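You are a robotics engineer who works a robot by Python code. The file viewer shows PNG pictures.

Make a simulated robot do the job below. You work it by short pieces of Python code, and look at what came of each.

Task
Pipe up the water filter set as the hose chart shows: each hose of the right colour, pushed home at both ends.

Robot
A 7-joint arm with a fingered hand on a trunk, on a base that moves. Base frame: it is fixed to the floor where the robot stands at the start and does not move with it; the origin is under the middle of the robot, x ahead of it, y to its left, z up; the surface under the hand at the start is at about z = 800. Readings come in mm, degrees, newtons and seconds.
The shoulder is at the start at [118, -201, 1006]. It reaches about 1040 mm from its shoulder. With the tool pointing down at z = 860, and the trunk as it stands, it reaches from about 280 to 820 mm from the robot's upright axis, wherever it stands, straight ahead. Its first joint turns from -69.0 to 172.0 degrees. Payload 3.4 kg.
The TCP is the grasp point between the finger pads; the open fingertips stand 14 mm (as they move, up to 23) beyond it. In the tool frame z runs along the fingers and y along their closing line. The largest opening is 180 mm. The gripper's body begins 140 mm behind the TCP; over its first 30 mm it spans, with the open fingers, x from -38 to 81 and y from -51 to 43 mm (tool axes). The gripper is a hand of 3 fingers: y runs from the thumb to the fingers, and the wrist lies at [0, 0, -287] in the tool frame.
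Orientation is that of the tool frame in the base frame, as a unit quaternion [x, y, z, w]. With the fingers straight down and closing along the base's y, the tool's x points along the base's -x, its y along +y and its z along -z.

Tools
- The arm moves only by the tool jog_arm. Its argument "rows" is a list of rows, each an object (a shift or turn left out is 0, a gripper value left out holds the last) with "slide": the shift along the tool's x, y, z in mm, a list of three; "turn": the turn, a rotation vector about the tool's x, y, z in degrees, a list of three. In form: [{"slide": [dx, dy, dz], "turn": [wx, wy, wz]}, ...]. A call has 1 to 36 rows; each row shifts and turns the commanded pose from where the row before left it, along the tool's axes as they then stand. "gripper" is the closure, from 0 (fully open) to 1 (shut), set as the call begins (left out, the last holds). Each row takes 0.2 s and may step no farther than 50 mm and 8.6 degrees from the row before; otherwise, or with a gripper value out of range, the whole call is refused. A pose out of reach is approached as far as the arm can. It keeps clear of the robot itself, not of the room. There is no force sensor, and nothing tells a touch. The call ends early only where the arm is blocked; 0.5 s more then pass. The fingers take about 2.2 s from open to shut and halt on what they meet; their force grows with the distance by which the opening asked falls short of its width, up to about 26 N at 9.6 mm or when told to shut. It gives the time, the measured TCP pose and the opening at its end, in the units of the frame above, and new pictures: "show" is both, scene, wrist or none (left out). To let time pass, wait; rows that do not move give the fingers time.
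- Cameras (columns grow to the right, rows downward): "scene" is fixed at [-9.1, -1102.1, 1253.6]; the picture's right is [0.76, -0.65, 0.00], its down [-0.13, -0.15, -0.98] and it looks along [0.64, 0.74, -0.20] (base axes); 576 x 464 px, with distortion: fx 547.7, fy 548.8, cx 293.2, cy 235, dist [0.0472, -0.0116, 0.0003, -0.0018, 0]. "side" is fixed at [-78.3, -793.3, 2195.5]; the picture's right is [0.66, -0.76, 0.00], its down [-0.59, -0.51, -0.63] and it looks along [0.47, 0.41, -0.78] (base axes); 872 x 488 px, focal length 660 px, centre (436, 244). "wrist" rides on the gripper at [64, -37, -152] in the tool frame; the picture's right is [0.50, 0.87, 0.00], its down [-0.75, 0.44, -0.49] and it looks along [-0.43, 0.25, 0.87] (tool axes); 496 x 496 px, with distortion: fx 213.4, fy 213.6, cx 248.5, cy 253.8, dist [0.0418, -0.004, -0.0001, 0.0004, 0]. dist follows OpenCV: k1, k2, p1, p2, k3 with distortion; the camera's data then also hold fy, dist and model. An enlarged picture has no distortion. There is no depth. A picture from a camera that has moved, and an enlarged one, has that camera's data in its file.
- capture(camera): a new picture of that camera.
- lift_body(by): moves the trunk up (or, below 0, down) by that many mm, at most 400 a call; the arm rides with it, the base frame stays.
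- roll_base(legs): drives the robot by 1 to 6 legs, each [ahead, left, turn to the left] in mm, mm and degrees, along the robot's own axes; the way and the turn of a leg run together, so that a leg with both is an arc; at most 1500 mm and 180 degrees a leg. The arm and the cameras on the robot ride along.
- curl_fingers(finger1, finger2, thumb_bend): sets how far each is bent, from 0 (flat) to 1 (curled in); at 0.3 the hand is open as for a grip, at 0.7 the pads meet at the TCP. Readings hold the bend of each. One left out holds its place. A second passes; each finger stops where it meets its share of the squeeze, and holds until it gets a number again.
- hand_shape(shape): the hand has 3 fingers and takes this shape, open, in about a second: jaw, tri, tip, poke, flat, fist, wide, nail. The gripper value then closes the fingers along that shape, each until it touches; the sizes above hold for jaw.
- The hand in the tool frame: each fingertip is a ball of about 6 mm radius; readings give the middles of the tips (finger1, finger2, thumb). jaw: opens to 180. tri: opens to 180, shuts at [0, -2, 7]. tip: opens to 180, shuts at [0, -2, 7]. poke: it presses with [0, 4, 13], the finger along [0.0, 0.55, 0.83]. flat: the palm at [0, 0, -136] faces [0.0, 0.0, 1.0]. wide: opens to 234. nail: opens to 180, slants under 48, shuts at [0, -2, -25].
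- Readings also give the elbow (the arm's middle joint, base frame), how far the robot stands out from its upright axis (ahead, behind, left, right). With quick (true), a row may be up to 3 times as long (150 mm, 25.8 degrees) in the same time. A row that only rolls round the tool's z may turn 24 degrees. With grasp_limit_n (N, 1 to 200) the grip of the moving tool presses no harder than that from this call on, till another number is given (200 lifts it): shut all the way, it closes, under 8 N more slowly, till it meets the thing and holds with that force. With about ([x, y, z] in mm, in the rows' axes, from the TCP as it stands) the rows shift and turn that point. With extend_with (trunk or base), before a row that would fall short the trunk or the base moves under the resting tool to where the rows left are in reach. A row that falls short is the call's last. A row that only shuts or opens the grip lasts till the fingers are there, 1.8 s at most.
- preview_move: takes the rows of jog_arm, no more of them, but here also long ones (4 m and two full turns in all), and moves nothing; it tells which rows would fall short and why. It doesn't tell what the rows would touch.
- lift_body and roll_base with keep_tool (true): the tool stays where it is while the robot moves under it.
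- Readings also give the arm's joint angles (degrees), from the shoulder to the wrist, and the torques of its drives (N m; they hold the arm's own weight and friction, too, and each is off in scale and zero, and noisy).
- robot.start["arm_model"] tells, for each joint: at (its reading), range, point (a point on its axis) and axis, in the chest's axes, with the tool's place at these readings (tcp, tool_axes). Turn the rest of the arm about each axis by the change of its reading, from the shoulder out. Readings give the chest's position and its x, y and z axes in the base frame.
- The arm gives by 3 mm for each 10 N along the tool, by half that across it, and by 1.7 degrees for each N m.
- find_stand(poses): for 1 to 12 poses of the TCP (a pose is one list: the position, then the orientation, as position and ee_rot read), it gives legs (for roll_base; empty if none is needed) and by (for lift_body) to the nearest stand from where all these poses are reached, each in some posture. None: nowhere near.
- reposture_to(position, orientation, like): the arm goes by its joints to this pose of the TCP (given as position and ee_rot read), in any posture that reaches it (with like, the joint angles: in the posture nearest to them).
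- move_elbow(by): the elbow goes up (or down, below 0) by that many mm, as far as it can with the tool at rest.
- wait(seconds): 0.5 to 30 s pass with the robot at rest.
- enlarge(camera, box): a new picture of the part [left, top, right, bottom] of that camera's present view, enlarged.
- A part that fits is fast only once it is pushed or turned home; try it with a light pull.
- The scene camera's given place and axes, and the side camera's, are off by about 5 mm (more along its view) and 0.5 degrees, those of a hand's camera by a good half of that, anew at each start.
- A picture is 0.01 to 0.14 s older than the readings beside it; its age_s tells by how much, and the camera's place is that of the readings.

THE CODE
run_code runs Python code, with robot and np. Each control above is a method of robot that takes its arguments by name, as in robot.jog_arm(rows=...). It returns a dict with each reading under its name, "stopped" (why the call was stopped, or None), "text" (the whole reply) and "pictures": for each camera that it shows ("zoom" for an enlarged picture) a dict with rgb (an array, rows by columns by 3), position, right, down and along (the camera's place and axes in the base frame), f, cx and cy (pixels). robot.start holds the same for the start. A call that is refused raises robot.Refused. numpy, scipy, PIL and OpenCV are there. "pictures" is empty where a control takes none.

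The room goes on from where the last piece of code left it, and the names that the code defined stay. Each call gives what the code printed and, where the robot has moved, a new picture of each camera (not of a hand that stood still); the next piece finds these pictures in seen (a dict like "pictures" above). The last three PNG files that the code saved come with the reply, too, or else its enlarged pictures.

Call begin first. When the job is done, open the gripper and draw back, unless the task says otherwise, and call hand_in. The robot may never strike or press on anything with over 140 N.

Request:
begin()

```text
The code runs in /workdir/runs/start0.
t: 0.0
position: [443.6, 49.6, 1208.4]
ee_rot: [0.001, 1.0, 0.0, -0.001]
finger_gap: 179.8
shape: jaw
bend: [0.3, 0.3, 0.3]
fingertips: [[82.1, 47.6, 6.6], [-82.9, 48.2, 7.3], [-0.4, -96.2, 6.8]]
joint angles: [165.9, 11.0, -97.6, 64.9, -38.9, 115.1, 152.0]
joint torques: [15.12, 3.16, 4.75, -5.63, 0.8, -0.02, 0.0]
elbow: [331.4, -239.2, 1325.9]
trunk travel left (down, up): [-119.0, 424.0]
robot x, y, heading: [-2.4, 1.4, 0.1]
stands out: [555.0, 255.0, 237.0, 324.0]
chest position: [102.8, -1.6, 1011.1]
chest axes: [[0.9429, 0.0007, -0.3331], [0.0, 1.0, 0.0022], [0.3331, -0.0021, 0.9429]]
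at 0 s; pictures: scene, wrist, side
```

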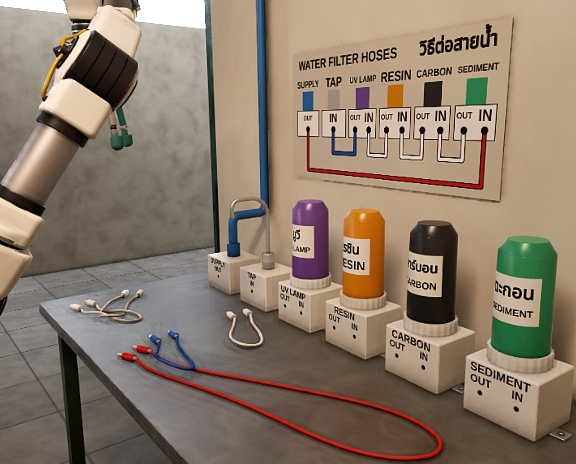

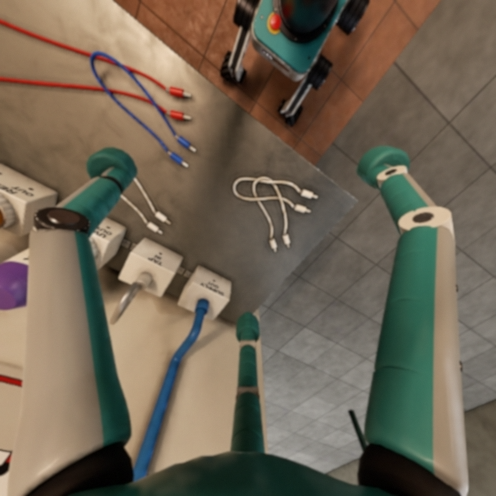

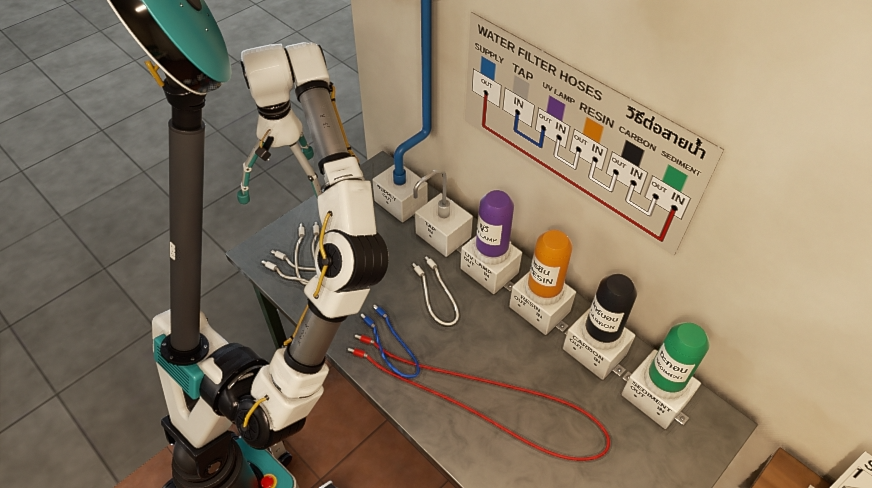

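```python
import json
print({k:v for k,v in robot.start.items() if k not in ('pictures','text')})
for c,p in robot.start['pictures'].items():
    print(c,{k:v for k,v in p.items() if k!='rgb'})
r1=robot.enlarge(camera='scene',box=[285,10,525,210])
r2=robot.enlarge(camera='scene',box=[200,220,400,380])
r3=robot.enlarge(camera='scene',box=[60,270,220,400])
print(r3['text'])
```

```text
{'stopped': None, 't': 0.0, 'position': [443.6, 49.6, 1208.4], 'ee_rot': [0.001, 1.0, 0.0, -0.001], 'finger_gap': 179.8, 'shape': 'jaw', 'bend': [0.3, 0.3, 0.3], 'fingertips': [[82.1, 47.6, 6.6], [-82.9, 48.2, 7.3], [-0.4, -96.2, 6.8]], 'joint angles': [165.9, 11.0, -97.6, 64.9, -38.9, 115.1, 152.0], 'joint torques': [15.12, 3.16, 4.75, -5.63, 0.8, -0.02, 0.0], 'elbow': [331.4, -239.2, 1325.9], 'trunk travel left (down, up)': [-119.0, 424.0], 'robot x, y, heading': [-2.4, 1.4, 0.1], 'stands out': [555.0, 255.0, 237.0, 324.0], 'chest position': [102.8, -1.6, 1011.1], 'chest axes': [[0.9429, 0.0007, -0.3331], [0.0, 1.0, 0.0022], [0.3331, -0.0021, 0.9429]], 'arm_model': {'at': [165.88, 11.03, -97.59, 64.92, -38.9, 115.14, 152.05], 'range': [[-66.0, 170.0], [-23.0, 147.0], [-147.0, 147.0], [2.0, 144.0], [-164.0, 164.0], [-115.0, 115.0], [-172.0, 172.0]], 'point': [[15.2, -123.8, -0.2], [15.2, -198.7, -0.1], [42.3, -220.6, 110.0], [111.2, -240.4, 371.6], [144.9, -168.1, 458.7], [152.0, 56.5, 569.4], [170.5, 56.3, 517.6]], 'axis': [[-0.0007, -1.0, 0.0021], [0.9709, -0.0012, -0.2395], [0.2349, -0.1895, 0.9534], [-0.9562, 0.1309, 0.2616], [0.2575, 0.8011, 0.5403], [-0.8314, 0.4687, -0.2986], [0.3364, -0.0033, -0.9417]], 'slides': [False, False, False, False, False, False, False], 'tcp': [248.6, 55.5, 298.9], 'tool_axes': [[-0.9417, 0.0, -0.3364], [0.0011, 1.0, -0.0031], [0.3364, -0.0033, -0.9417]]}}
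scene {'position': array([   -9.1, -1102.1,  1253.6]), 'right': array([ 0.7586, -0.6516,  0.    ]), 'down': array([-0.1326, -0.1543, -0.9791]), 'along': array([ 0.638 ,  0.7427, -0.2034]), 'f': 547.7, 'cx': 293.2, 'cy': 235.0, 'fy': 548.8, 'dist': array([ 0.0472, -0.0116,  0.0003, -0.0018,  0.    ]), 'model': 'radial', 'age_s': 0.11}
wrist {'position': array([ 379.2,   12.7, 1361.6]), 'right': array([-5.00e-01,  8.66e-01,  7.00e-04]), 'down': array([0.7545, 0.4352, 0.4912]), 'along': array([ 0.4251,  0.2461, -0.871 ]), 'f': 213.4, 'cx': 248.5, 'cy': 253.8, 'fy': 213.6, 'dist': array([ 0.0418, -0.004 , -0.0001,  0.0004,  0.    ]), 'model': 'radial', 'age_s': 0.033}
side {'position': array([ -78.3, -793.3, 2195.5]), 'right': array([ 0.6553, -0.7554,  0.    ]), 'down': array([-0.5881, -0.5102, -0.6276]), 'along': array([ 0.4741,  0.4113, -0.7785]), 'f': 660.0, 'cx': 436.0, 'cy': 244.0, 'age_s': 0.108}
3.57 times; it has an f, cx and cy of its own
at 0 s; pictures: 002_zoom.png, 003_zoom.png, 004_zoom.png
```

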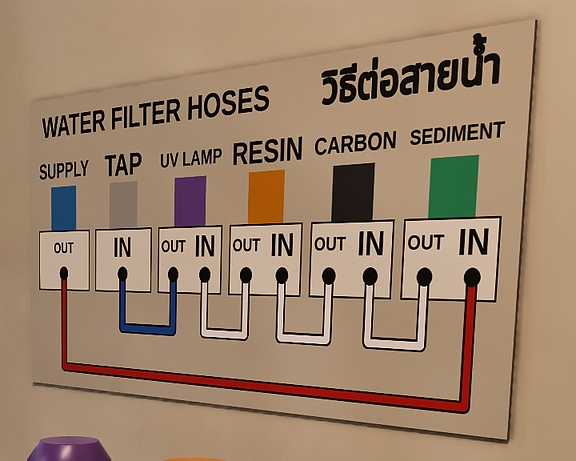

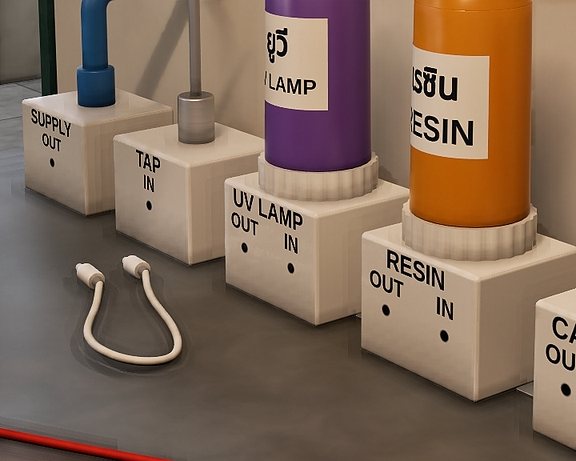

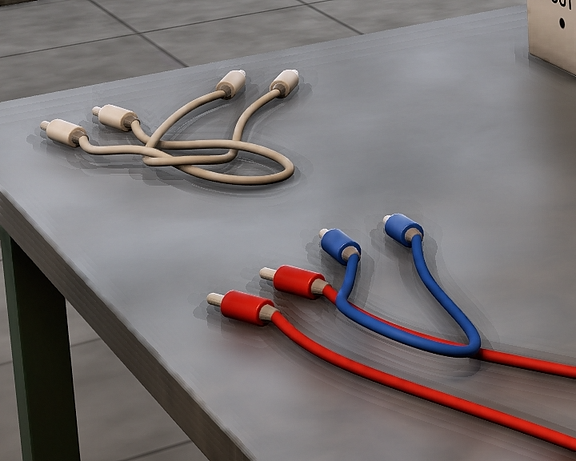

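```python
import cv2
from PIL import Image, ImageDraw
from scipy.spatial.transform import Rotation as Rot
def ray(p,u,v):
    fx=p['f']; fy=p.get('fy',fx)
    if p.get('dist') is not None and np.any(np.array(p['dist'])!=0):
        K=np.array([[fx,0,p['cx']],[0,fy,p['cy']],[0,0,1.]])
        x,y=cv2.undistortPointsIter(np.array([[[u,v]]],float),K,np.array(p['dist'],float),None,None,(3,50,1e-9)).ravel() if hasattr(cv2,'undistortPointsIter') else cv2.undistortPoints(np.array([[[u,v]]],float),K,np.array(p['dist'],float)).ravel()
    else:
        x=(u-p['cx'])/fx; y=(v-p['cy'])/fy
    d=x*np.array(p['right'])+y*np.array(p['down'])+np.array(p['along'])
    return np.array(p['position'],float), d/np.linalg.norm(d)
def proj(p,X):
    X=np.atleast_2d(np.array(X,float))-np.array(p['position'])
    c=np.stack([X@np.array(p['right']),X@np.array(p['down']),X@np.array(p['along'])],1)
    x=c[:,0]/c[:,2]; y=c[:,1]/c[:,2]
    if p.get('dist') is not None:
        k1,k2,p1,p2,k3=p['dist']; r2=x*x+y*y
        s=1+k1*r2+k2*r2**2+k3*r2**3
        x,y=x*s+2*p1*x*y+p2*(r2+2*x*x), y*s+p1*(r2+2*y*y)+2*p2*x*y
    o=np.stack([p['f']*x+p['cx'],p.get('fy',p['f'])*y+p['cy']],1)
    return o[0] if len(o)==1 else o
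def onz(p,u,v,z):
    o,d=ray(p,u,v); return o+d*(z-o[2])/d[2]
def onx(p,u,v,x):
    o,d=ray(p,u,v); return o+d*(x-o[0])/d[0]
def tri(obs):
    A=np.zeros((3,3));b=np.zeros(3);rs=[]
    for p,u,v in obs:
        o,d=ray(p,u,v);M=np.eye(3)-np.outer(d,d);A+=M;b+=M@o;rs.append((o,M))
    X=np.linalg.solve(A,b)
    return X,[round(float(np.linalg.norm(M@(X-o))),2) for o,M in rs]
np.set_printoptions(precision=2,suppress=True)
S0=robot.start['pictures']
zs1=r2['pictures']['zoom']; zs2=r3['pictures']['zoom']
za=robot.enlarge(camera='side',box=[360,150,560,330])['pictures']['zoom']
zb=robot.enlarge(camera='side',box=[500,270,720,440])['pictures']['zoom']
zc=robot.enlarge(camera='side',box=[245,205,445,395])['pictures']['zoom']
print({k:v for k,v in za.items() if k!='rgb'},za['rgb'].shape)
```

```text
{'position': array([ -78.3, -793.3, 2195.5]), 'right': array([ 0.66, -0.76,  0.  ]), 'down': array([-0.59, -0.51, -0.63]), 'along': array([ 0.47,  0.41, -0.78]), 'f': 1789.4, 'cx': 370.9, 'cy': 254.8, 'age_s': 0.108} (488, 872, 3)
at 0 s; pictures: 005_zoom.png, 006_zoom.png, 007_zoom.png
```

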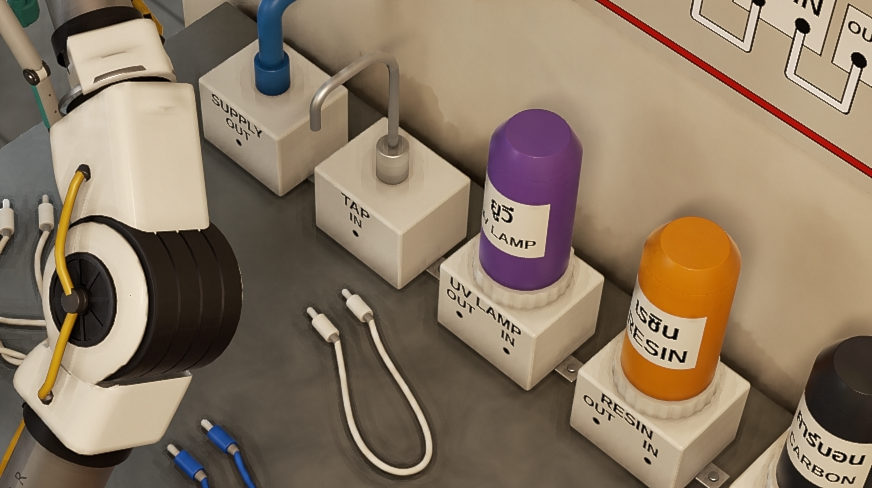

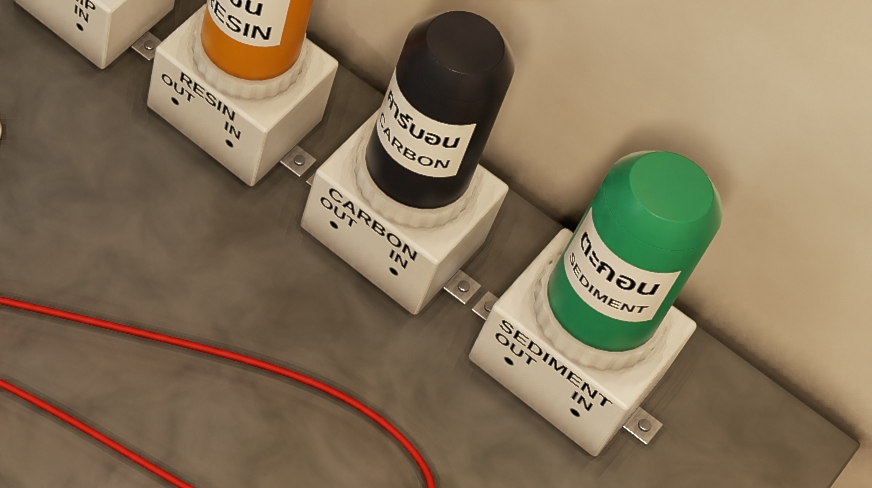

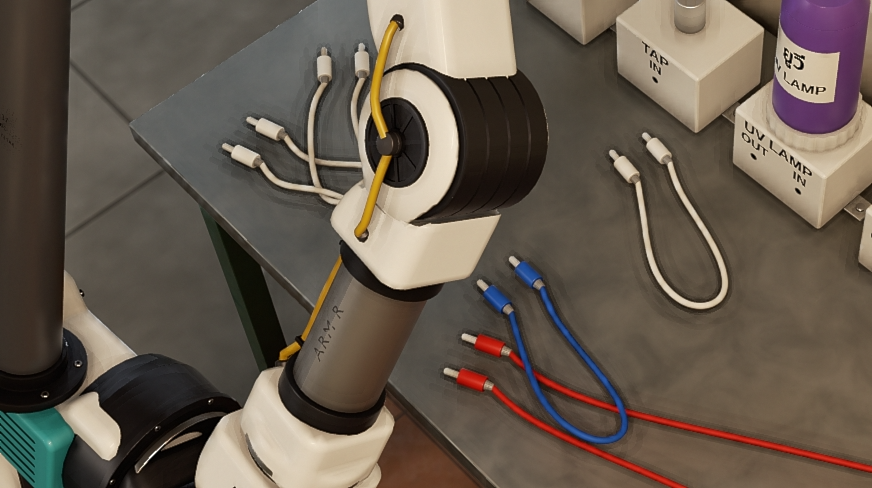

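```python
def blob(p,u,v,r=6):
    im=p['rgb'].astype(float).mean(2)
    u0,v0=int(round(u)),int(round(v))
    w=im[v0-r:v0+r+1,u0-r:u0+r+1]
    bg=np.percentile(w,75); m=np.clip((bg*0.7-w),0,None)
    from scipy import ndimage as ni
    lab,n=ni.label(m>0)
    best=None
    for i in range(1,n+1):
        c=ni.center_of_mass(m*(lab==i)); d=np.hypot(c[0]-r,c[1]-r)
        if best is None or d<best[0]: best=(d,c)
    return u0-r+best[1][1], v0-r+best[1][0]
zs3=robot.enlarge(camera='scene',box=[376,300,576,460])['pictures']['zoom']
zs4=robot.enlarge(camera='scene',box=[200,240,300,330])['pictures']['zoom']
P={}
for n,a,b in [('sup',(52,162),(238,142)),('tap',(149,205),(355,233)),('uvo',(244,247),(459,314)),('uvi',(290,268),(506,351)),('reo',(386,310),(596,421)),('rei',(444,336),(647,461))]:
    P[n]=tri([(zs1,*blob(zs1,*a)),(za,*blob(za,*b))]); print(n,P[n])
for n,a,b in [('w1 tipA',(78,266),(309,309)),('w1 tipB',(125,260),(344,291)),('w1 baseA',(99,284),(336,340)),('w1 baseB',(146,273),(370,319))]:
    print(n,tri([(zs1,*a),(za,*b)]))
for n,a,b in [('red1 tip',(209,298),(445,371)),('red2 tip',(262,272),(462,337)),('red1 body',(245,307),(472,380)),('red2 body',(297,282),(490,346)),('blue1 tip',(322,232),(479,282)),('blue2 tip',(386,219),(511,258)),('w tip',(41,125),(223,146)),('w tip',(94,111),(248,120)),('w tip',(242,72),(324,47)),('w tip',(296,72),(361,43))]:
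    print(n,tri([(zs2,*a),(zc,*b)]))
print('corner sup',tri([(zs1,86,214),(za,281,194)]),'corner tap',tri([(zs1,191,265),(za,399,288)]), tri([(zs1,316,324),(za,527,389)]))
print('top',tri([(zs1,191,169),(za,399,231)]),tri([(zs1,316,220),(za,526,331)]))
```

```text
sup (array([771.21, 121.88, 840.83]), [1.39, 1.39])
tap (array([758.03, -49.25, 842.31]), [1.69, 1.69])
uvo (array([ 747.22, -189.77,  843.48]), [1.93, 1.93])
uvi (array([ 742.67, -249.82,  843.95]), [2.06, 2.06])
reo (array([ 734.1 , -359.96,  845.  ]), [2.24, 2.24])
rei (array([ 729.47, -419.89,  845.54]), [2.35, 2.35])
w1 tipA (array([677.06, -60.39, 809.22]), [1.66, 1.66])
w1 tipB (array([716.73, -70.93, 808.04]), [1.84, 1.84])
w1 baseA (array([ 667.06, -104.66,  808.4 ]), [1.9, 1.9])
w1 baseB (array([ 706.25, -114.22,  810.94]), [2.19, 2.19])
red1 tip (array([ 386.76, -114.1 ,  806.55]), [1.49, 1.49])
red2 tip (array([ 423.43, -100.34,  806.95]), [2.13, 2.13])
red1 body (array([ 396.04, -140.3 ,  807.5 ]), [1.34, 1.34])
red2 body (array([ 432.78, -127.26,  807.38]), [1.25, 1.25])
blue1 tip (array([476.6 , -69.17, 807.71]), [1.46, 1.46])
blue2 tip (array([517.22, -72.51, 806.47]), [1.36, 1.36])
w tip (array([422.17, 250.29, 803.82]), [0.91, 0.91])
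w tip (array([461.75, 257.34, 803.57]), [1.18, 1.18])
w tip (array([580.33, 271.76, 805.1 ]), [0.95, 0.95])
w tip (array([611.24, 245.87, 804.76]), [1.6, 1.6])
corner sup (array([769.99,  63.64, 804.31]), [0.99, 0.99]) corner tap (array([ 757.66, -107.4 ,  803.92]), [2.19, 2.19]) (array([ 743.14, -277.94,  807.12]), [2.36, 2.36])
top (array([ 761.35, -103.41,  885.53]), [2.55, 2.55]) (array([ 749.4 , -267.63,  884.19]), [4.27, 4.27])
at 0 s; pictures: 008_zoom.png, 009_zoom.png
```

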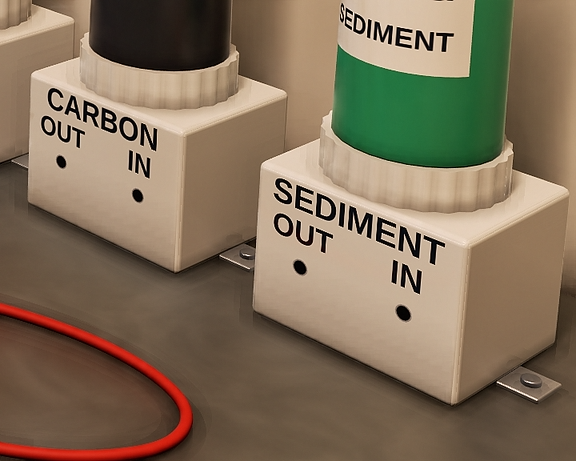

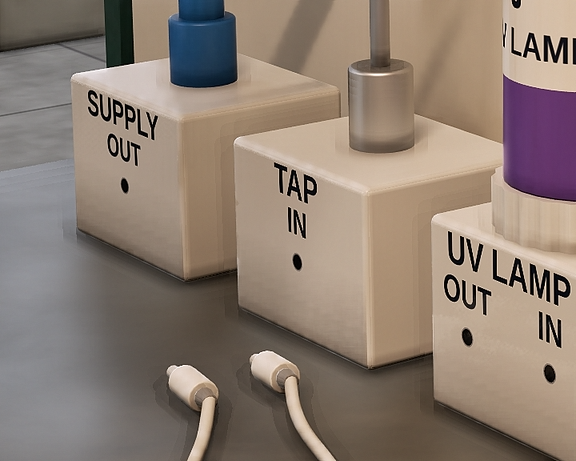

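```python
Z=[{"slide":[0,0,0],"turn":[0,0,0]}]
for sh in ['jaw','tri','tip','nail']:
    r=robot.hand_shape(shape=sh)
    print(sh,r['finger_gap'],r['bend'],r['fingertips'])
    for g in [0.6,0.75,0.85,0.9,1.0]:
        r=robot.jog_arm(rows=Z*2,gripper=g)
        print('  ',g,r['finger_gap'],r['bend'],r['fingertips'],r['t'])
r=robot.hand_shape(shape='tip')
r=robot.jog_arm(rows=Z*2,gripper=0.9)
print(r['text'])
```

```text
jaw 179.8 [0.3, 0.3, 0.3] [[82.1, 47.6, 6.6], [-82.9, 48.2, 7.3], [-0.4, -96.2, 6.8]]
   0.6 71.6 [0.54, 0.54, 0.54] [[36.6, 21.1, 6.6], [-36.7, 20.5, 6.7], [0.5, -42.7, 7.1]] 3.9
   0.75 44.8 [0.6, 0.6, 0.6] [[24.7, 14.2, 6.2], [-24.8, 13.4, 7.2], [0.4, -29.8, 6.9]] 5.0
   0.85 27.8 [0.64, 0.64, 0.64] [[17.3, 9.2, 7.7], [-17.8, 9.7, 6.2], [1.1, -19.5, 6.5]] 6.5
   0.9 18.1 [0.66, 0.66, 0.66] [[13.3, 7.1, 7.1], [-12.9, 7.2, 7.7], [0.1, -14.8, 6.2]] 7.5
   1.0 0.0 [0.7, 0.7, 0.72] [[4.2, 3.8, 7.1], [-3.7, 3.5, 7.3], [-0.1, -2.5, 4.5]] 8.8
tri 179.6 [0.31, 0.31, 0.3] [[81.9, 47.2, 8.2], [-82.4, 47.5, 8.2], [-0.1, -95.5, 8.4]]
   0.6 72.6 [0.54, 0.54, 0.54] [[36.2, 20.8, 6.7], [-37.4, 21.1, 7.1], [-0.4, -42.8, 6.9]] 12.2
   0.75 45.5 [0.6, 0.6, 0.6] [[24.7, 15.4, 6.9], [-25.1, 15.2, 6.8], [-0.3, -29.6, 7.6]] 13.4
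   0.85 25.8 [0.64, 0.64, 0.64] [[17.8, 9.3, 7.0], [-16.8, 9.7, 7.4], [-0.1, -20.3, 6.6]] 14.8
   0.9 17.7 [0.66, 0.66, 0.66] [[14.2, 8.1, 6.9], [-12.9, 7.5, 6.6], [0.1, -14.9, 7.2]] 15.9
   1.0 0.3 [0.7, 0.7, 0.71] [[3.5, 4.0, 7.2], [-4.3, 4.7, 7.8], [0.1, -1.3, 6.4]] 17.4
tip 178.7 [0.32, 0.31, 0.3] [[79.9, 45.8, 8.5], [-82.0, 47.6, 7.9], [0.8, -94.4, 7.7]]
   0.6 71.9 [0.54, 0.54, 0.54] [[35.8, 21.8, 7.4], [-36.7, 21.4, 6.8], [0.0, -42.3, 7.0]] 20.6
   0.75 45.9 [0.6, 0.6, 0.6] [[25.3, 15.4, 6.5], [-25.5, 12.9, 7.2], [-0.2, -28.8, 6.3]] 21.9
   0.85 25.5 [0.64, 0.64, 0.64] [[16.5, 8.0, 6.3], [-17.9, 9.3, 7.9], [-0.6, -20.6, 7.0]] 23.4
   0.9 17.7 [0.66, 0.66, 0.66] [[13.1, 6.3, 7.9], [-13.3, 7.0, 6.9], [-1.2, -15.2, 7.1]] 24.4
   1.0 0.1 [0.71, 0.7, 0.73] [[3.0, 2.7, 7.4], [-3.9, 3.4, 7.0], [-0.9, -2.3, 5.5]] 25.9
nail 178.6 [0.33, 0.33, 0.3] [[77.3, 43.3, 9.8], [-78.4, 44.7, 8.5], [0.4, -94.0, 7.9]]
   0.6 71.7 [0.54, 0.54, 0.55] [[36.3, 21.5, 6.6], [-35.7, 21.4, 7.6], [-0.2, -41.1, 7.3]] 28.9
   0.75 44.8 [0.65, 0.64, 0.48] [[25.0, 13.9, -25.2], [-24.7, 15.7, -25.1], [-0.1, -28.8, -24.9]] 30.8
   0.85 27.1 [0.7, 0.7, 0.48] [[16.9, 9.6, -24.8], [-17.1, 9.5, -25.6], [0.0, -20.2, -24.8]] 32.2
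   0.9 17.8 [0.72, 0.72, 0.48] [[13.6, 6.8, -24.7], [-13.4, 8.0, -24.3], [0.2, -15.6, -24.7]] 33.2
   1.0 0.0 [0.75, 0.75, 0.5] [[3.7, 3.1, -26.3], [-3.7, 3.0, -25.8], [-0.2, -3.5, -27.8]] 34.8
t: 38.5
position: [442.3, 50.8, 1209.5]
ee_rot: [0.001, 1.0, 0.0, -0.001]
finger_gap: 16.5
shape: tip
bend: [0.66, 0.66, 0.66]
fingertips: [[12.3, 7.7, 6.9], [-14.3, 8.5, 6.7], [0.0, -14.4, 8.0]]
joint angles: [165.9, 11.0, -97.5, 65.0, -38.8, 115.1, 152.2]
joint torques: [14.87, 3.13, 4.93, -6.2, 0.82, -0.06, 0.03]
elbow: [331.4, -239.2, 1325.9]
joints allow a turn about the tool's z of: [20.0, -320.0]
trunk travel left (down, up): [-119.0, 424.0]
robot x, y, heading: [-2.4, 1.4, 0.1]
stands out: [554.0, 255.0, 237.0, 323.0]
chest position: [102.8, -1.6, 1011.1]
chest axes: [[0.9429, 0.0007, -0.3331], [0.0, 1.0, 0.0022], [0.3331, -0.0021, 0.9429]]
at 38 s; pictures: scene, wrist, side
```

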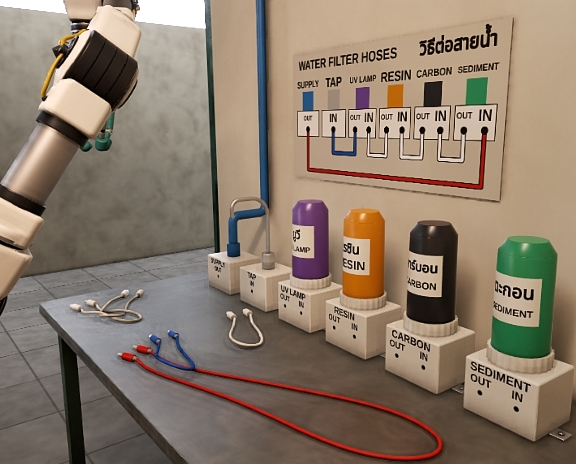

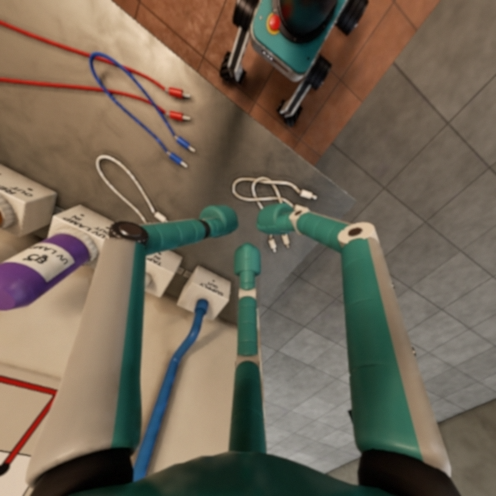

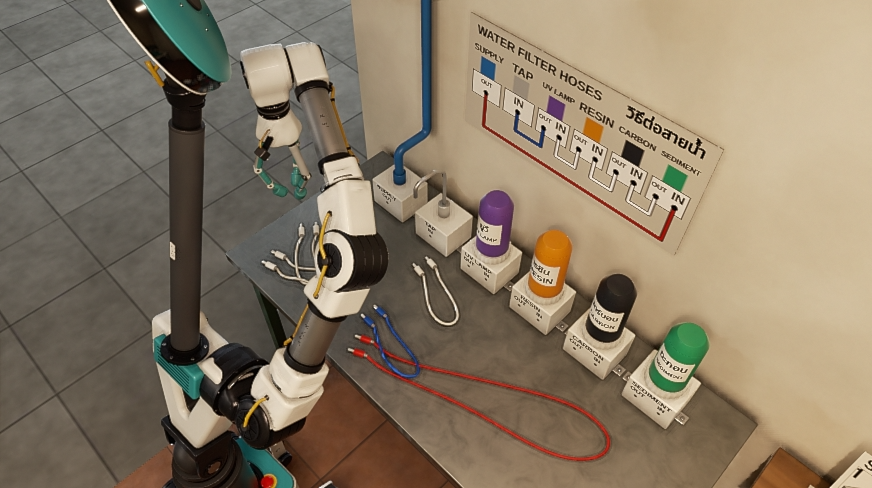

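```python
a=robot.enlarge(camera='wrist',box=[180,170,330,320])
b=robot.enlarge(camera='side',box=[200,90,360,210])
print(robot.start['arm_model'])
```

```text
{'at': [165.88, 11.03, -97.59, 64.92, -38.9, 115.14, 152.05], 'range': [[-66.0, 170.0], [-23.0, 147.0], [-147.0, 147.0], [2.0, 144.0], [-164.0, 164.0], [-115.0, 115.0], [-172.0, 172.0]], 'point': [[15.2, -123.8, -0.2], [15.2, -198.7, -0.1], [42.3, -220.6, 110.0], [111.2, -240.4, 371.6], [144.9, -168.1, 458.7], [152.0, 56.5, 569.4], [170.5, 56.3, 517.6]], 'axis': [[-0.0007, -1.0, 0.0021], [0.9709, -0.0012, -0.2395], [0.2349, -0.1895, 0.9534], [-0.9562, 0.1309, 0.2616], [0.2575, 0.8011, 0.5403], [-0.8314, 0.4687, -0.2986], [0.3364, -0.0033, -0.9417]], 'slides': [False, False, False, False, False, False, False], 'tcp': [248.6, 55.5, 298.9], 'tool_axes': [[-0.9417, 0.0, -0.3364], [0.0011, 1.0, -0.0031], [0.3364, -0.0033, -0.9417]]}
at 38 s; pictures: 037_zoom.png, 038_zoom.png
```

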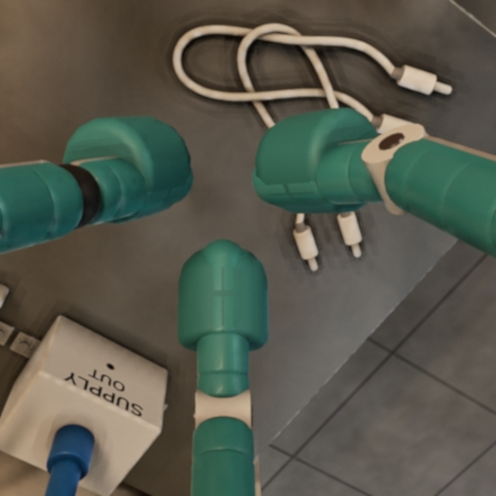

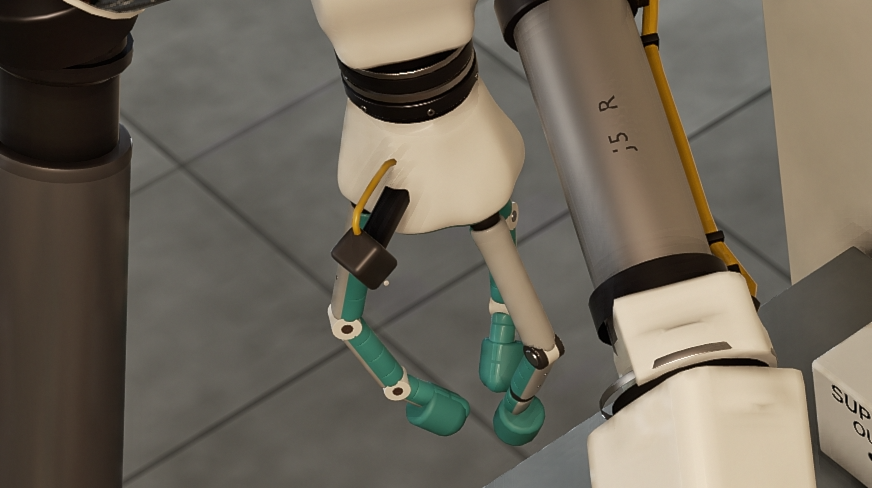

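```python
LAST={}
def upd(r):
    global LAST
    LAST=r; return r
upd(r)
def Rq(q): return Rot.from_quat(q).as_matrix()
def meas(r=None):
    r=r or LAST; return np.array(r['position'],float),Rq(r['ee_rot'])
CMD=[np.array([443.0,50.2,1209.0]),Rq([0.001,1,0,-0.001])]
def mkrows(p0,R0,p1,R1,step=45,astep=8.0):
    rv=Rot.from_matrix(R0.T@R1).as_rotvec(); ang=np.degrees(np.linalg.norm(rv))
    n=int(max(1,np.ceil(np.linalg.norm(p1-p0)/step),np.ceil(ang/astep)))
    rows=[];R=R0.copy()
    for i in range(n):
        d=R.T@(p1-p0)/n
        rows.append({'slide':[float(x) for x in d],'turn':[float(x) for x in np.degrees(rv)/n]})
        R=R@Rot.from_rotvec(rv/n).as_matrix()
    return rows
def err():
    p,R=meas(); return p-CMD[0], np.degrees(Rot.from_matrix(R@CMD[1].T).as_rotvec())
def goto(p,R=None,step=45,astep=8.0,verbose=True,**kw):
    p=np.array(p,float); R=CMD[1] if R is None else R
    rows=mkrows(CMD[0],CMD[1],p,R,step,astep)
    for i in range(0,len(rows),36):
        r=upd(robot.jog_arm(rows=rows[i:i+36],**kw))
        if r['stopped']:
            print('STOPPED',r['stopped'],r['text'][:600]); CMD[0],CMD[1]=meas(); return r
    CMD[0],CMD[1]=p.copy(),R.copy()
    if verbose: e=err(); print('at',p,'err',e[0],e[1],'q',r['joint angles'])
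    return r
# pinch frame: finger1+thumb are the pair (camera between them), finger2 is the third
FWD_T=np.array([np.cos(np.radians(-30)),np.sin(np.radians(-30)),0])   # tool direction toward the camera side
def Rhand(az,tilt,fwd=FWD_T,roll=0):
    a=np.radians(az);t=np.radians(tilt)
    h=np.array([np.cos(a),np.sin(a),0]);up=np.array([0,0,1.])
    z=h*np.sin(t)-up*np.cos(t); f=h*np.cos(t)+up*np.sin(t)
    W=np.stack([f,np.cross(z,f),z],1); T=np.stack([fwd,np.cross([0,0,1],fwd),[0,0,1]],1)
    return Rot.from_rotvec(h*np.radians(roll)).as_matrix()@W@T.T
AM=robot.start['arm_model']
def fk(q,r=None,full=False):
    r=r or LAST
    C=np.array(r['chest axes']).T; c=np.array(r['chest position'])
    Rr=np.eye(3);t=np.zeros(3);pts=[]
    for i in range(7):
        pt=np.array(AM['point'][i]);ax=np.array(AM['axis'][i]);ax=ax/np.linalg.norm(ax)
        pts.append(c+C@(Rr@pt+t))
        Ri=Rot.from_rotvec(ax*np.radians(q[i]-AM['at'][i])).as_matrix()
        t=t+Rr@(pt-Ri@pt); Rr=Rr@Ri
    p=c+C@(Rr@np.array(AM['tcp'])+t); R=C@Rr@np.array(AM['tool_axes']).T
    return (p,R,np.array(pts)) if full else (p,R)
print(fk(LAST['joint angles'],full=True))
from scipy.optimize import least_squares
RNG=np.array(AM['range'])
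def ik(p,R,q0,r=None,w=0.02):
    def f(q):
        pp,RR=fk(q,r); return np.r_[pp-p,np.degrees(Rot.from_matrix(RR@R.T).as_rotvec())*3,w*(q-q0)]
    s=least_squares(f,np.clip(q0,RNG[:,0]+1,RNG[:,1]-1),bounds=(RNG[:,0],RNG[:,1]))
    return s.x,np.linalg.norm(s.fun[:6])
rs=np.random.RandomState(0)
for name,p,R in [('port uvi',[730,-250,843],Rhand(-4.4,35)),('port sup',[760,122,843],Rhand(-4.4,35)),('pick w1',[670,-85,810],Rhand(77,35))]:
    print(name)
    for k in range(8):
        q0=RNG[:,0]+rs.rand(7)*(RNG[:,1]-RNG[:,0])
        q,e=ik(np.array(p,float),R,q0,w=0.002)
        if e<1: print('  ',q.round(0),fk(q,full=True)[2][3].round(0))
```

```text
(array([ 435.65,   54.17, 1210.3 ]), array([[-1., -0.,  0.],
       [-0.,  1., -0.],
       [-0., -0., -1.]]), array([[ 117.07, -125.39, 1005.58],
       [ 117.1 , -200.29, 1005.51],
       [ 179.3 , -222.34, 1100.27],
       [ 331.29, -242.49, 1324.03],
       [ 391.87, -170.16, 1395.07],
       [ 434.84,   54.35, 1497.54],
       [ 435.  ,   54.3 , 1442.53]]))
port uvi
   [-12. 147.  18. 104. -78.  33.  -5.] [ 313. -401. 1270.]
   [  71.   41.  -35.  123.   44. -109.  172.] [ 372. -440.  841.]
   [ 101.   57.  -64.  105. -116.   87.  -13.] [ 350. -507.  986.]
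   [ -10.  147.   16.  125.   71.  -32. -148.] [ 303. -403. 1277.]
   [ 102.   59.  -75.  124.   59.  -86. -172.] [ 342. -514.  984.]
port sup
   [  72.  -23.  -37.   84.   -9. -114.  162.] [409. -32. 817.]
   [  87.   -5.  -40.   83. -164.  112.  -13.] [ 479. -145.  882.]
   [ 101.    4.  -76.   95.   46. -103. -156.] [ 500. -198.  957.]
   [ 72. -23. -18.  90. 161. 114. -40.] [413. -41. 816.]
   [  87.   -5.  -40.   83. -164.  112.  -13.] [ 479. -145.  882.]
   [  75.  -18.  -42.   86.   -1. -115.  168.] [426. -59. 823.]
pick w1
   [ 102.   52.  -78.   91.  -72.   70. -101.] [ 376. -485.  981.]
   [  65.   21.  -15.  113.   73. -115.   98.] [ 398. -333.  776.]
   [ 75.  41. -36. 113.  87. -92. 102.] [ 382. -439.  858.]
   [ 148.   43. -147.   97.  -26.   41. -128.] [ 363. -451. 1167.]
   [-66. 125.  92. 113. 107. -62.  99.] [ 364. -497. 1028.]
   [ -23.  147.   16.  102.    1.   35. -149.] [ 361. -403. 1227.]
at 38 s; pictures: none, as the robot has not moved
```

```python
r=upd(robot.lift_body(by=150)); print(r['text'])
CMD[0],CMD[1]=meas()
def best_ik(p,R,n=25,r=None):
    out=[]
    mid=RNG.mean(1);half=(RNG[:,1]-RNG[:,0])/2
    for k in range(n):
        q0=RNG[:,0]+rs.rand(7)*(RNG[:,1]-RNG[:,0])
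        def f(q):
            pp,RR=fk(q,r); return np.r_[pp-p,np.degrees(Rot.from_matrix(RR@R.T).as_rotvec())*3,0.5*((q-mid)/half)**3]
        s=least_squares(f,q0,bounds=(RNG[:,0],RNG[:,1]),max_nfev=150)
        if np.linalg.norm(s.fun[:6])<1 and not any(np.abs(s.x-o[1]).max()<15 for o in out): out.append((s.cost,s.x))
    return [o[1] for o in sorted(out,key=lambda o:o[0])]
for name,p,R in [('port uvi',[730,-250,843],Rhand(-4.4,35)),('port sup',[760,122,843],Rhand(-4.4,35)),('pick w1',[670,-85,810],Rhand(77,35))]:
    print(name)
    for q in best_ik(np.array(p,float),R,8)[:4]: print('  ',q.round(0),fk(q,full=True)[2][3].round(0))
```

```text
t: 41.0
position: [441.6, 50.9, 1358.6]
ee_rot: [0.0, 1.0, 0.003, -0.001]
finger_gap: 17.2
shape: tip
bend: [0.66, 0.66, 0.66]
fingertips: [[12.3, 7.7, 6.9], [-14.3, 8.5, 6.7], [0.1, -15.4, 7.0]]
joint angles: [151.7, 6.8, -106.8, 53.9, -38.8, 115.2, 140.6]
joint torques: [16.86, 3.09, 4.78, -6.1, 0.8, 0.06, 0.11]
elbow: [276.8, -214.9, 1473.3]
trunk travel left (down, up): [-269.0, 274.0]
robot x, y, heading: [-2.3, 1.4, 0.1]
stands out: [550.0, 255.0, 237.0, 303.0]
chest position: [34.5, -1.1, 1161.0]
chest axes: [[0.9943, 0.0003, -0.107], [0.0, 1.0, 0.0023], [0.107, -0.0022, 0.9943]]
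port uvi
   [  90.   52.  -88.   91. -121.   63.   -9.] [ 311. -483. 1131.]
   [ 38.   5.  -9. 102.   2. -99. 133.] [ 282. -228.  852.]
   [ 42. -15.  29. 104. 164.  96. -88.] [ 292. -114.  871.]
port sup
   [  96.    3. -108.   81.   56.  -71. -146.] [ 435. -189. 1147.]
   [ 54. -15. -44.  70.  -3. -92. 170.] [339. -77. 934.]
   [ 51. -20. -17.  74. 162.  91. -36.] [327. -62. 929.]
pick w1
   [ 74.  45. -74.  96.  93. -62.  87.] [ 326. -450. 1059.]
   [  72.   43.  -72.   73.  -78.   64. -116.] [ 332. -438. 1046.]
   [115. -23. 141.  73. -90. -74.  -3.] [ 401.  -70. 1252.]
   [119. -21. 147.  96.  93.  70. 154.] [ 398.  -79. 1275.]
at 41 s; pictures: scene, wrist, side
```

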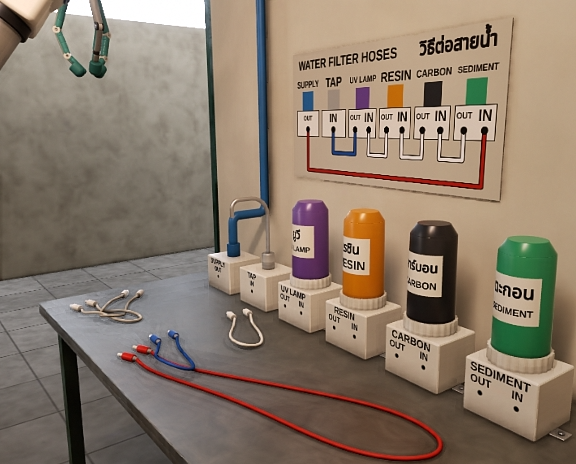

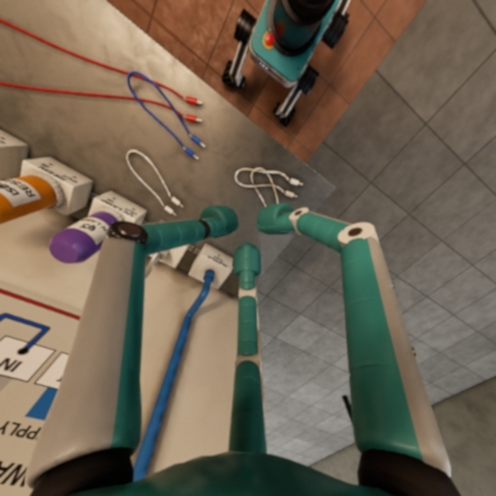

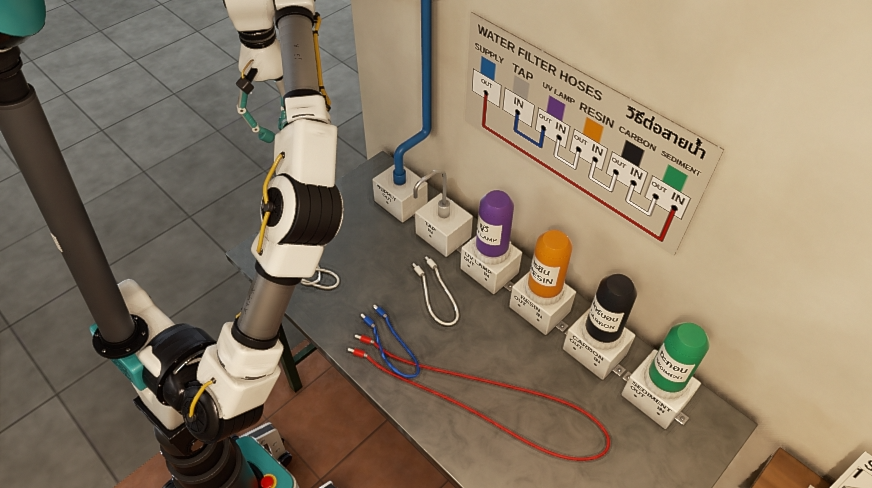

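```python
def repost(p,R,like):
    r=upd(robot.reposture_to(position=[float(x) for x in p],orientation=[float(x) for x in Rot.from_matrix(R).as_quat()],like=[float(x) for x in like]))
    if r['stopped']: print('STOPPED',r['stopped']); CMD[0],CMD[1]=meas()
    else: CMD[0],CMD[1]=np.array(p,float),R.copy()
    print(r['position'],r['joint angles'],err()); return r
p=np.array([500,-250,1120.]);R=Rhand(20,20)
q,e=ik(p,R,np.array([110,52,-95,91,-90,80,-50.]));print(q,e,fk(q,full=True)[2])
repost(p,R,q)
```

```text
[123.97  66.95 -86.62 108.11 -77.77  95.59 -36.31] 0.003996140471397788 [[  49.59 -124.89 1158.89]
 [  49.55 -199.8  1158.8 ]
 [  89.37 -306.08 1180.11]
 [ 207.44 -541.41 1245.29]
 [ 298.14 -490.89 1301.62]
 [ 407.67 -283.61 1389.91]
 [ 425.34 -277.19 1338.22]]
[500.7, -250.0, 1119.2] [123.1, 66.5, -85.0, 109.3, -78.1, 96.0, -34.8] (array([ 0.7,  0. , -0.8]), array([-0.07, -0.19,  0.07]))
at 45 s; pictures: scene, wrist, side
```

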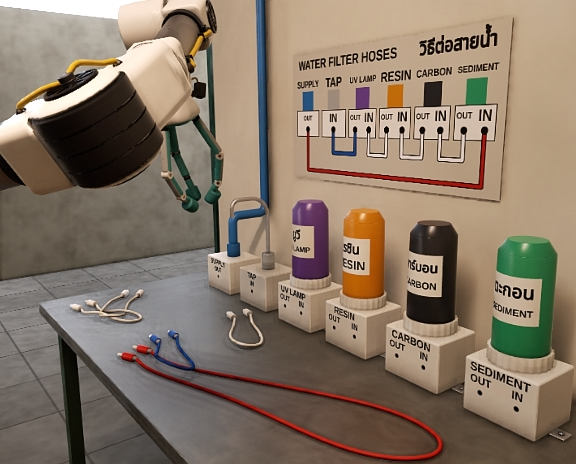

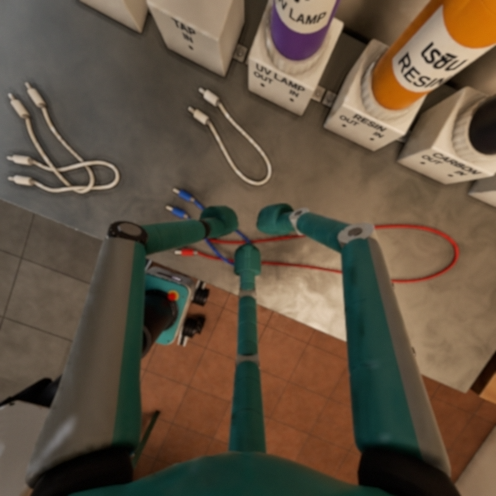

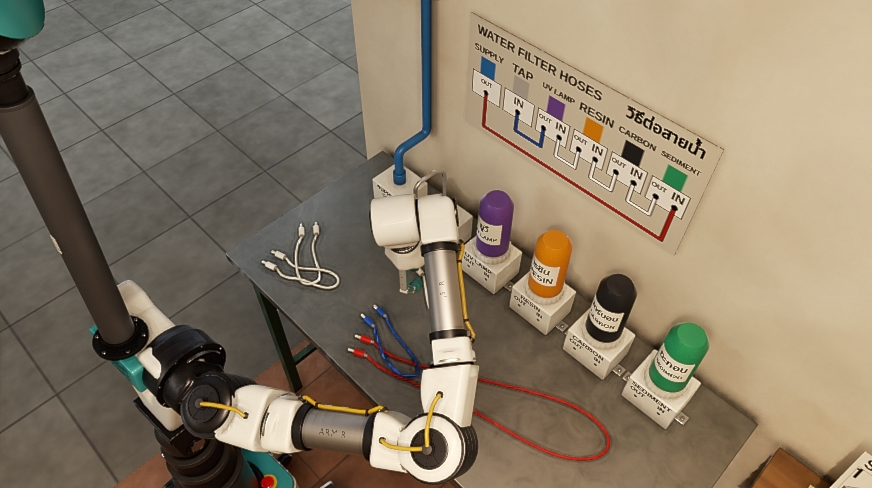

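```python
goto([500,-450,1000],Rhand(-37,0))
ims=[];FP=[]
def zoomat(cam,X,half,base=None):
    base=base or S0[cam]
    u,v=proj(base,X); H,W=base['rgb'].shape[:2]
    hw=half*W/H if cam!='wrist' else half
    l=min(max(u-hw,0),W-2*hw); t=min(max(v-half,0),H-2*half)
    return robot.enlarge(camera=cam,box=[int(round(x)) for x in [l,t,l+2*hw,t+2*half]])['pictures']['zoom']
for b in [(0.3,0.3,0.3),(0.5,0.66,0.5),(0.5,0.8,0.5),(0.5,1.0,0.5),(0.66,1.0,0.66),(0.0,0.0,0.0)]:
    r=upd(robot.curl_fingers(finger1=b[0],finger2=b[1],thumb_bend=b[2]))
    r=upd(robot.wait(seconds=1))
    print(b,r['bend'],r['fingertips'],r['finger_gap'])
    z=zoomat('scene',CMD[0]+[0,0,70],75); FP.append(z); ims.append(z['rgb'])
Image.fromarray(np.vstack([np.hstack(ims[:3]),np.hstack(ims[3:])])).save('fing.png')
print(ims[0].shape,{k:v for k,v in FP[0].items() if k!='rgb'},proj(FP[0],CMD[0]),proj(FP[0],CMD[0]+[0,0,100]))
```

```text
at [ 500. -450. 1000.] err [-0.3  0.3 -1.9] [0.19 0.29 0.1 ] q [112.5, 75.0, -92.1, 89.5, -85.8, 104.3, -8.2]
(0.3, 0.3, 0.3) [0.3, 0.3, 0.29] [[83.3, 47.3, 6.7], [-82.3, 49.7, 7.3], [0.1, -96.1, 7.5]] 151.9
(0.5, 0.66, 0.5) [0.5, 0.66, 0.5] [[44.8, 26.0, 8.0], [-13.5, 7.8, 6.8], [-0.2, -52.2, 7.3]] 74.3
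(0.5, 0.8, 0.5) [0.5, 0.8, 0.5] [[44.8, 26.0, 8.0], [18.0, -10.2, -12.7], [-0.2, -52.2, 7.3]] 74.3
(0.5, 1.0, 0.5) [0.5, 1.0, 0.5] [[44.8, 26.0, 8.0], [38.0, -22.4, -69.3], [-0.2, -52.2, 7.3]] 74.3
(0.66, 1.0, 0.66) [0.66, 1.0, 0.66] [[13.8, 8.0, 7.5], [38.0, -22.4, -69.3], [-0.3, -14.5, 6.4]] 11.6
(0.0, 0.0, 0.0) [0.01, 0.42, 0.01] [[118.6, 68.6, -15.6], [-59.8, 35.9, -3.3], [-0.5, -137.6, -14.9]] 223.1
(461, 576, 3) {'position': array([   -9.1, -1102.1,  1253.6]), 'right': array([ 0.76, -0.65,  0.  ]), 'down': array([-0.13, -0.15, -0.98]), 'along': array([ 0.64,  0.74, -0.2 ]), 'f': 1687.5, 'cx': 364.9, 'cy': 205.9, 'age_s': 0.09} [289.01 363.09] [287.18 170.29]
at 61 s; pictures: scene, wrist, side, fing.png
```

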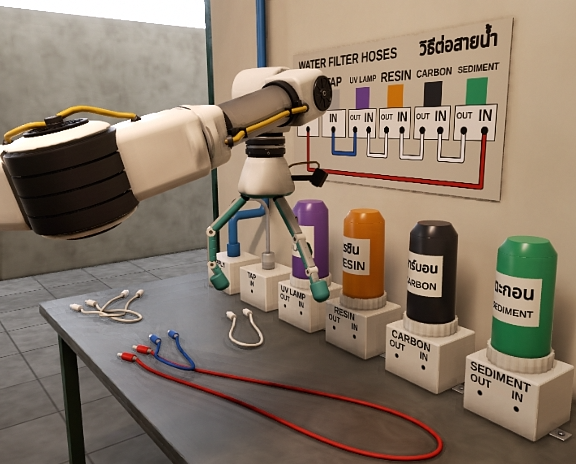

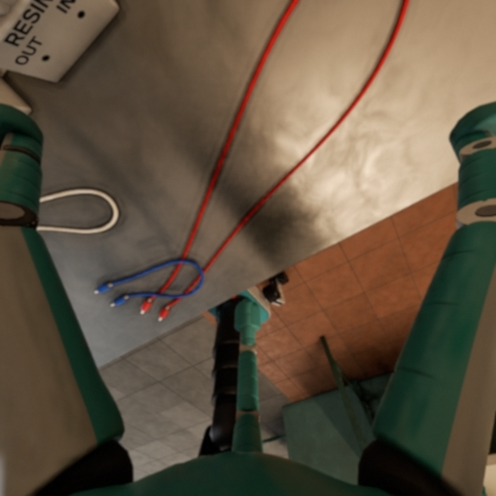

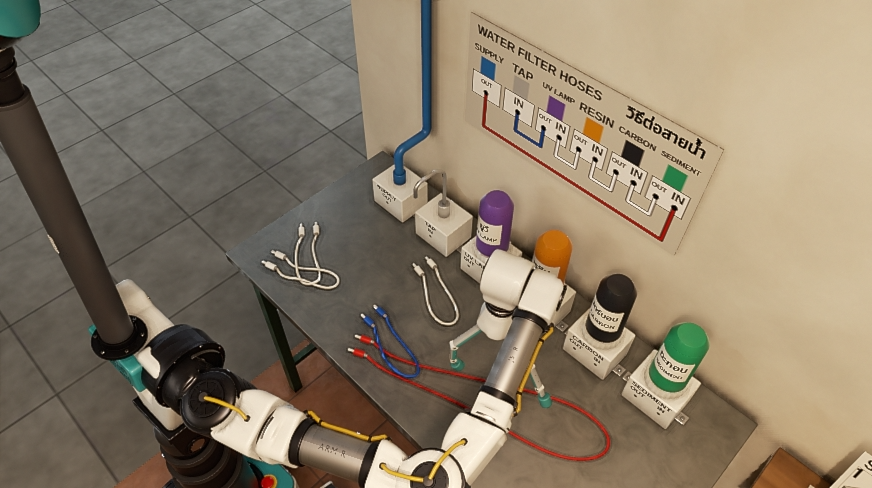

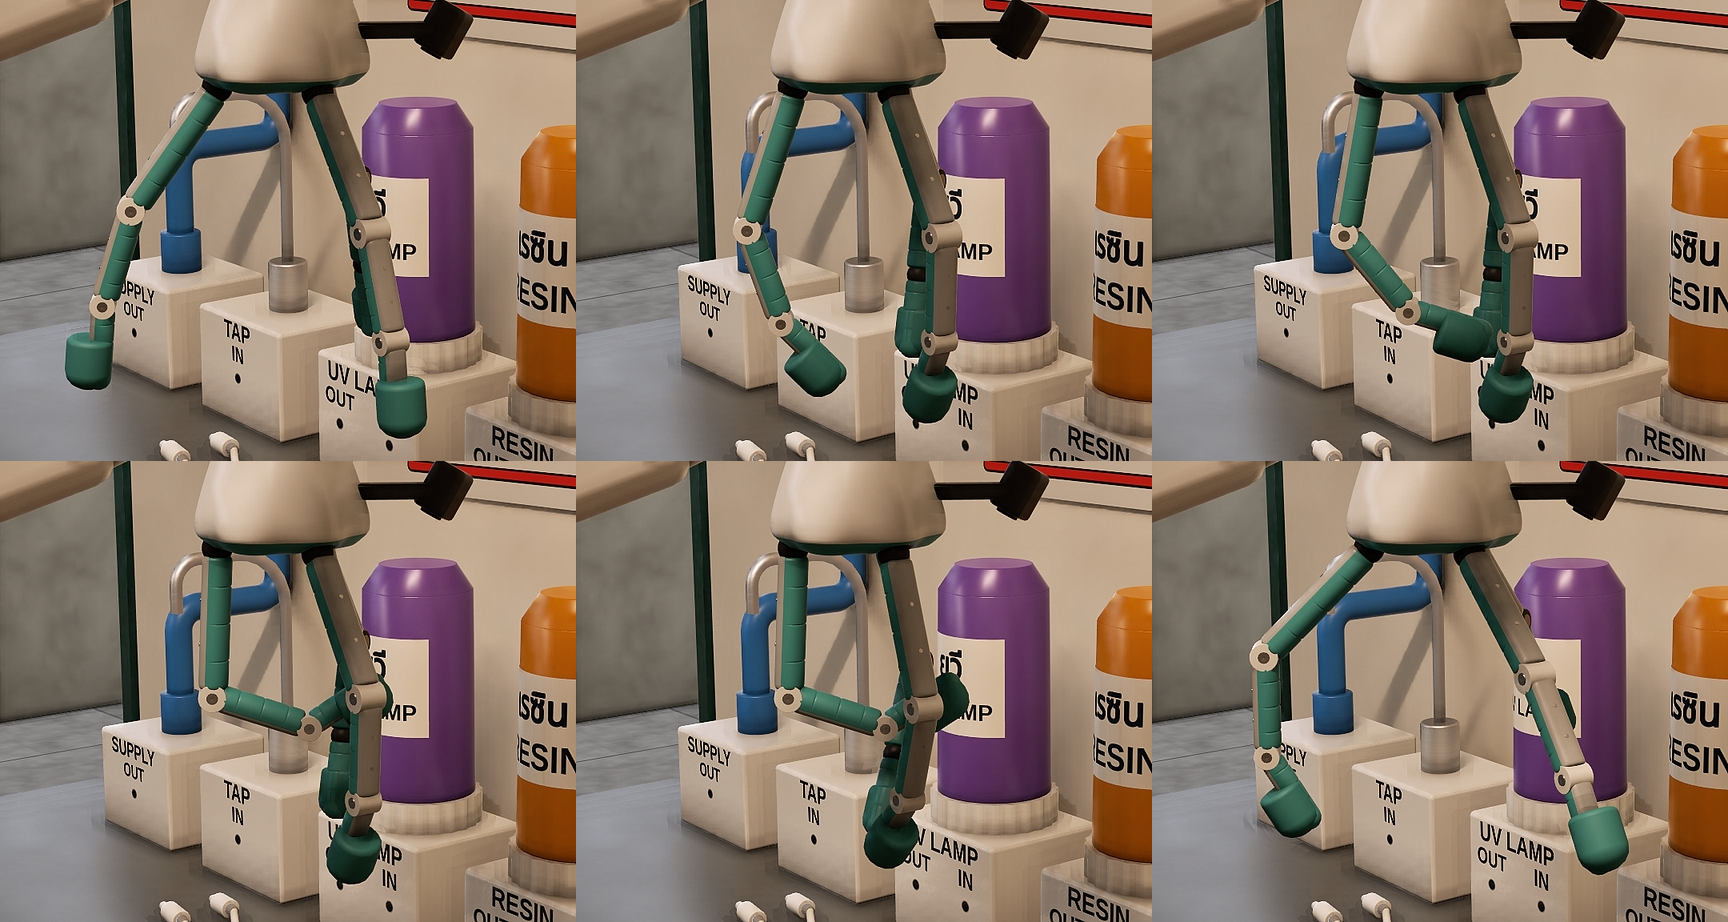

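```python
ims=[];FP=[]
def snapf():
    z=zoomat('scene',CMD[0]+[0,0,25],42); FP.append(z); im=Image.fromarray(z['rgb']); d=ImageDraw.Draw(im)
    for t in LAST['fingertips']:
        u,v=proj(z,CMD[0]+CMD[1]@np.array(t)); d.ellipse([u-2,v-2,u+2,v+2],fill='red')
    ims.append(np.array(im)); print(LAST['shape'],LAST['bend'],LAST['fingertips'],LAST['finger_gap'])
upd(robot.hand_shape(shape='nail')); upd(robot.wait(seconds=1))
for g in [0.68,0.76,0.9]:
    upd(robot.jog_arm(rows=Z*3,gripper=g)); upd(robot.wait(seconds=1)); snapf()
upd(robot.hand_shape(shape='jaw')); upd(robot.wait(seconds=1))
for g in [0.68,0.9]:
    upd(robot.jog_arm(rows=Z*3,gripper=g)); upd(robot.wait(seconds=1)); snapf()
upd(robot.hand_shape(shape='poke')); upd(robot.wait(seconds=1)); snapf()
Image.fromarray(np.vstack([np.hstack(ims[:3]),np.hstack(ims[3:])])).save('fing.png')
```

```text
nail [0.59, 0.59, 0.48] [[30.5, 18.0, -11.6], [-29.6, 16.7, -11.9], [0.0, -34.9, -11.5]] 57.1
nail [0.65, 0.65, 0.48] [[23.3, 13.5, -24.8], [-24.7, 13.9, -24.1], [0.4, -27.8, -25.2]] 42.5
nail [0.71, 0.72, 0.48] [[12.6, 7.8, -24.9], [-12.5, 8.2, -25.5], [0.1, -16.4, -25.1]] 18.3
jaw [0.57, 0.58, 0.58] [[29.7, 18.6, 7.0], [-30.1, 17.2, 6.3], [0.4, -34.8, 8.4]] 56.1
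jaw [0.66, 0.66, 0.66] [[12.7, 7.4, 7.1], [-13.4, 7.7, 6.7], [-0.5, -15.8, 7.4]] 17.8
poke [0.74, 0.74, 0.7] [[13.7, 7.6, -46.2], [-13.5, 8.5, -46.0], [-0.3, 0.2, 7.3]] 0.0
at 83 s; pictures: scene, wrist, side, fing.png
```

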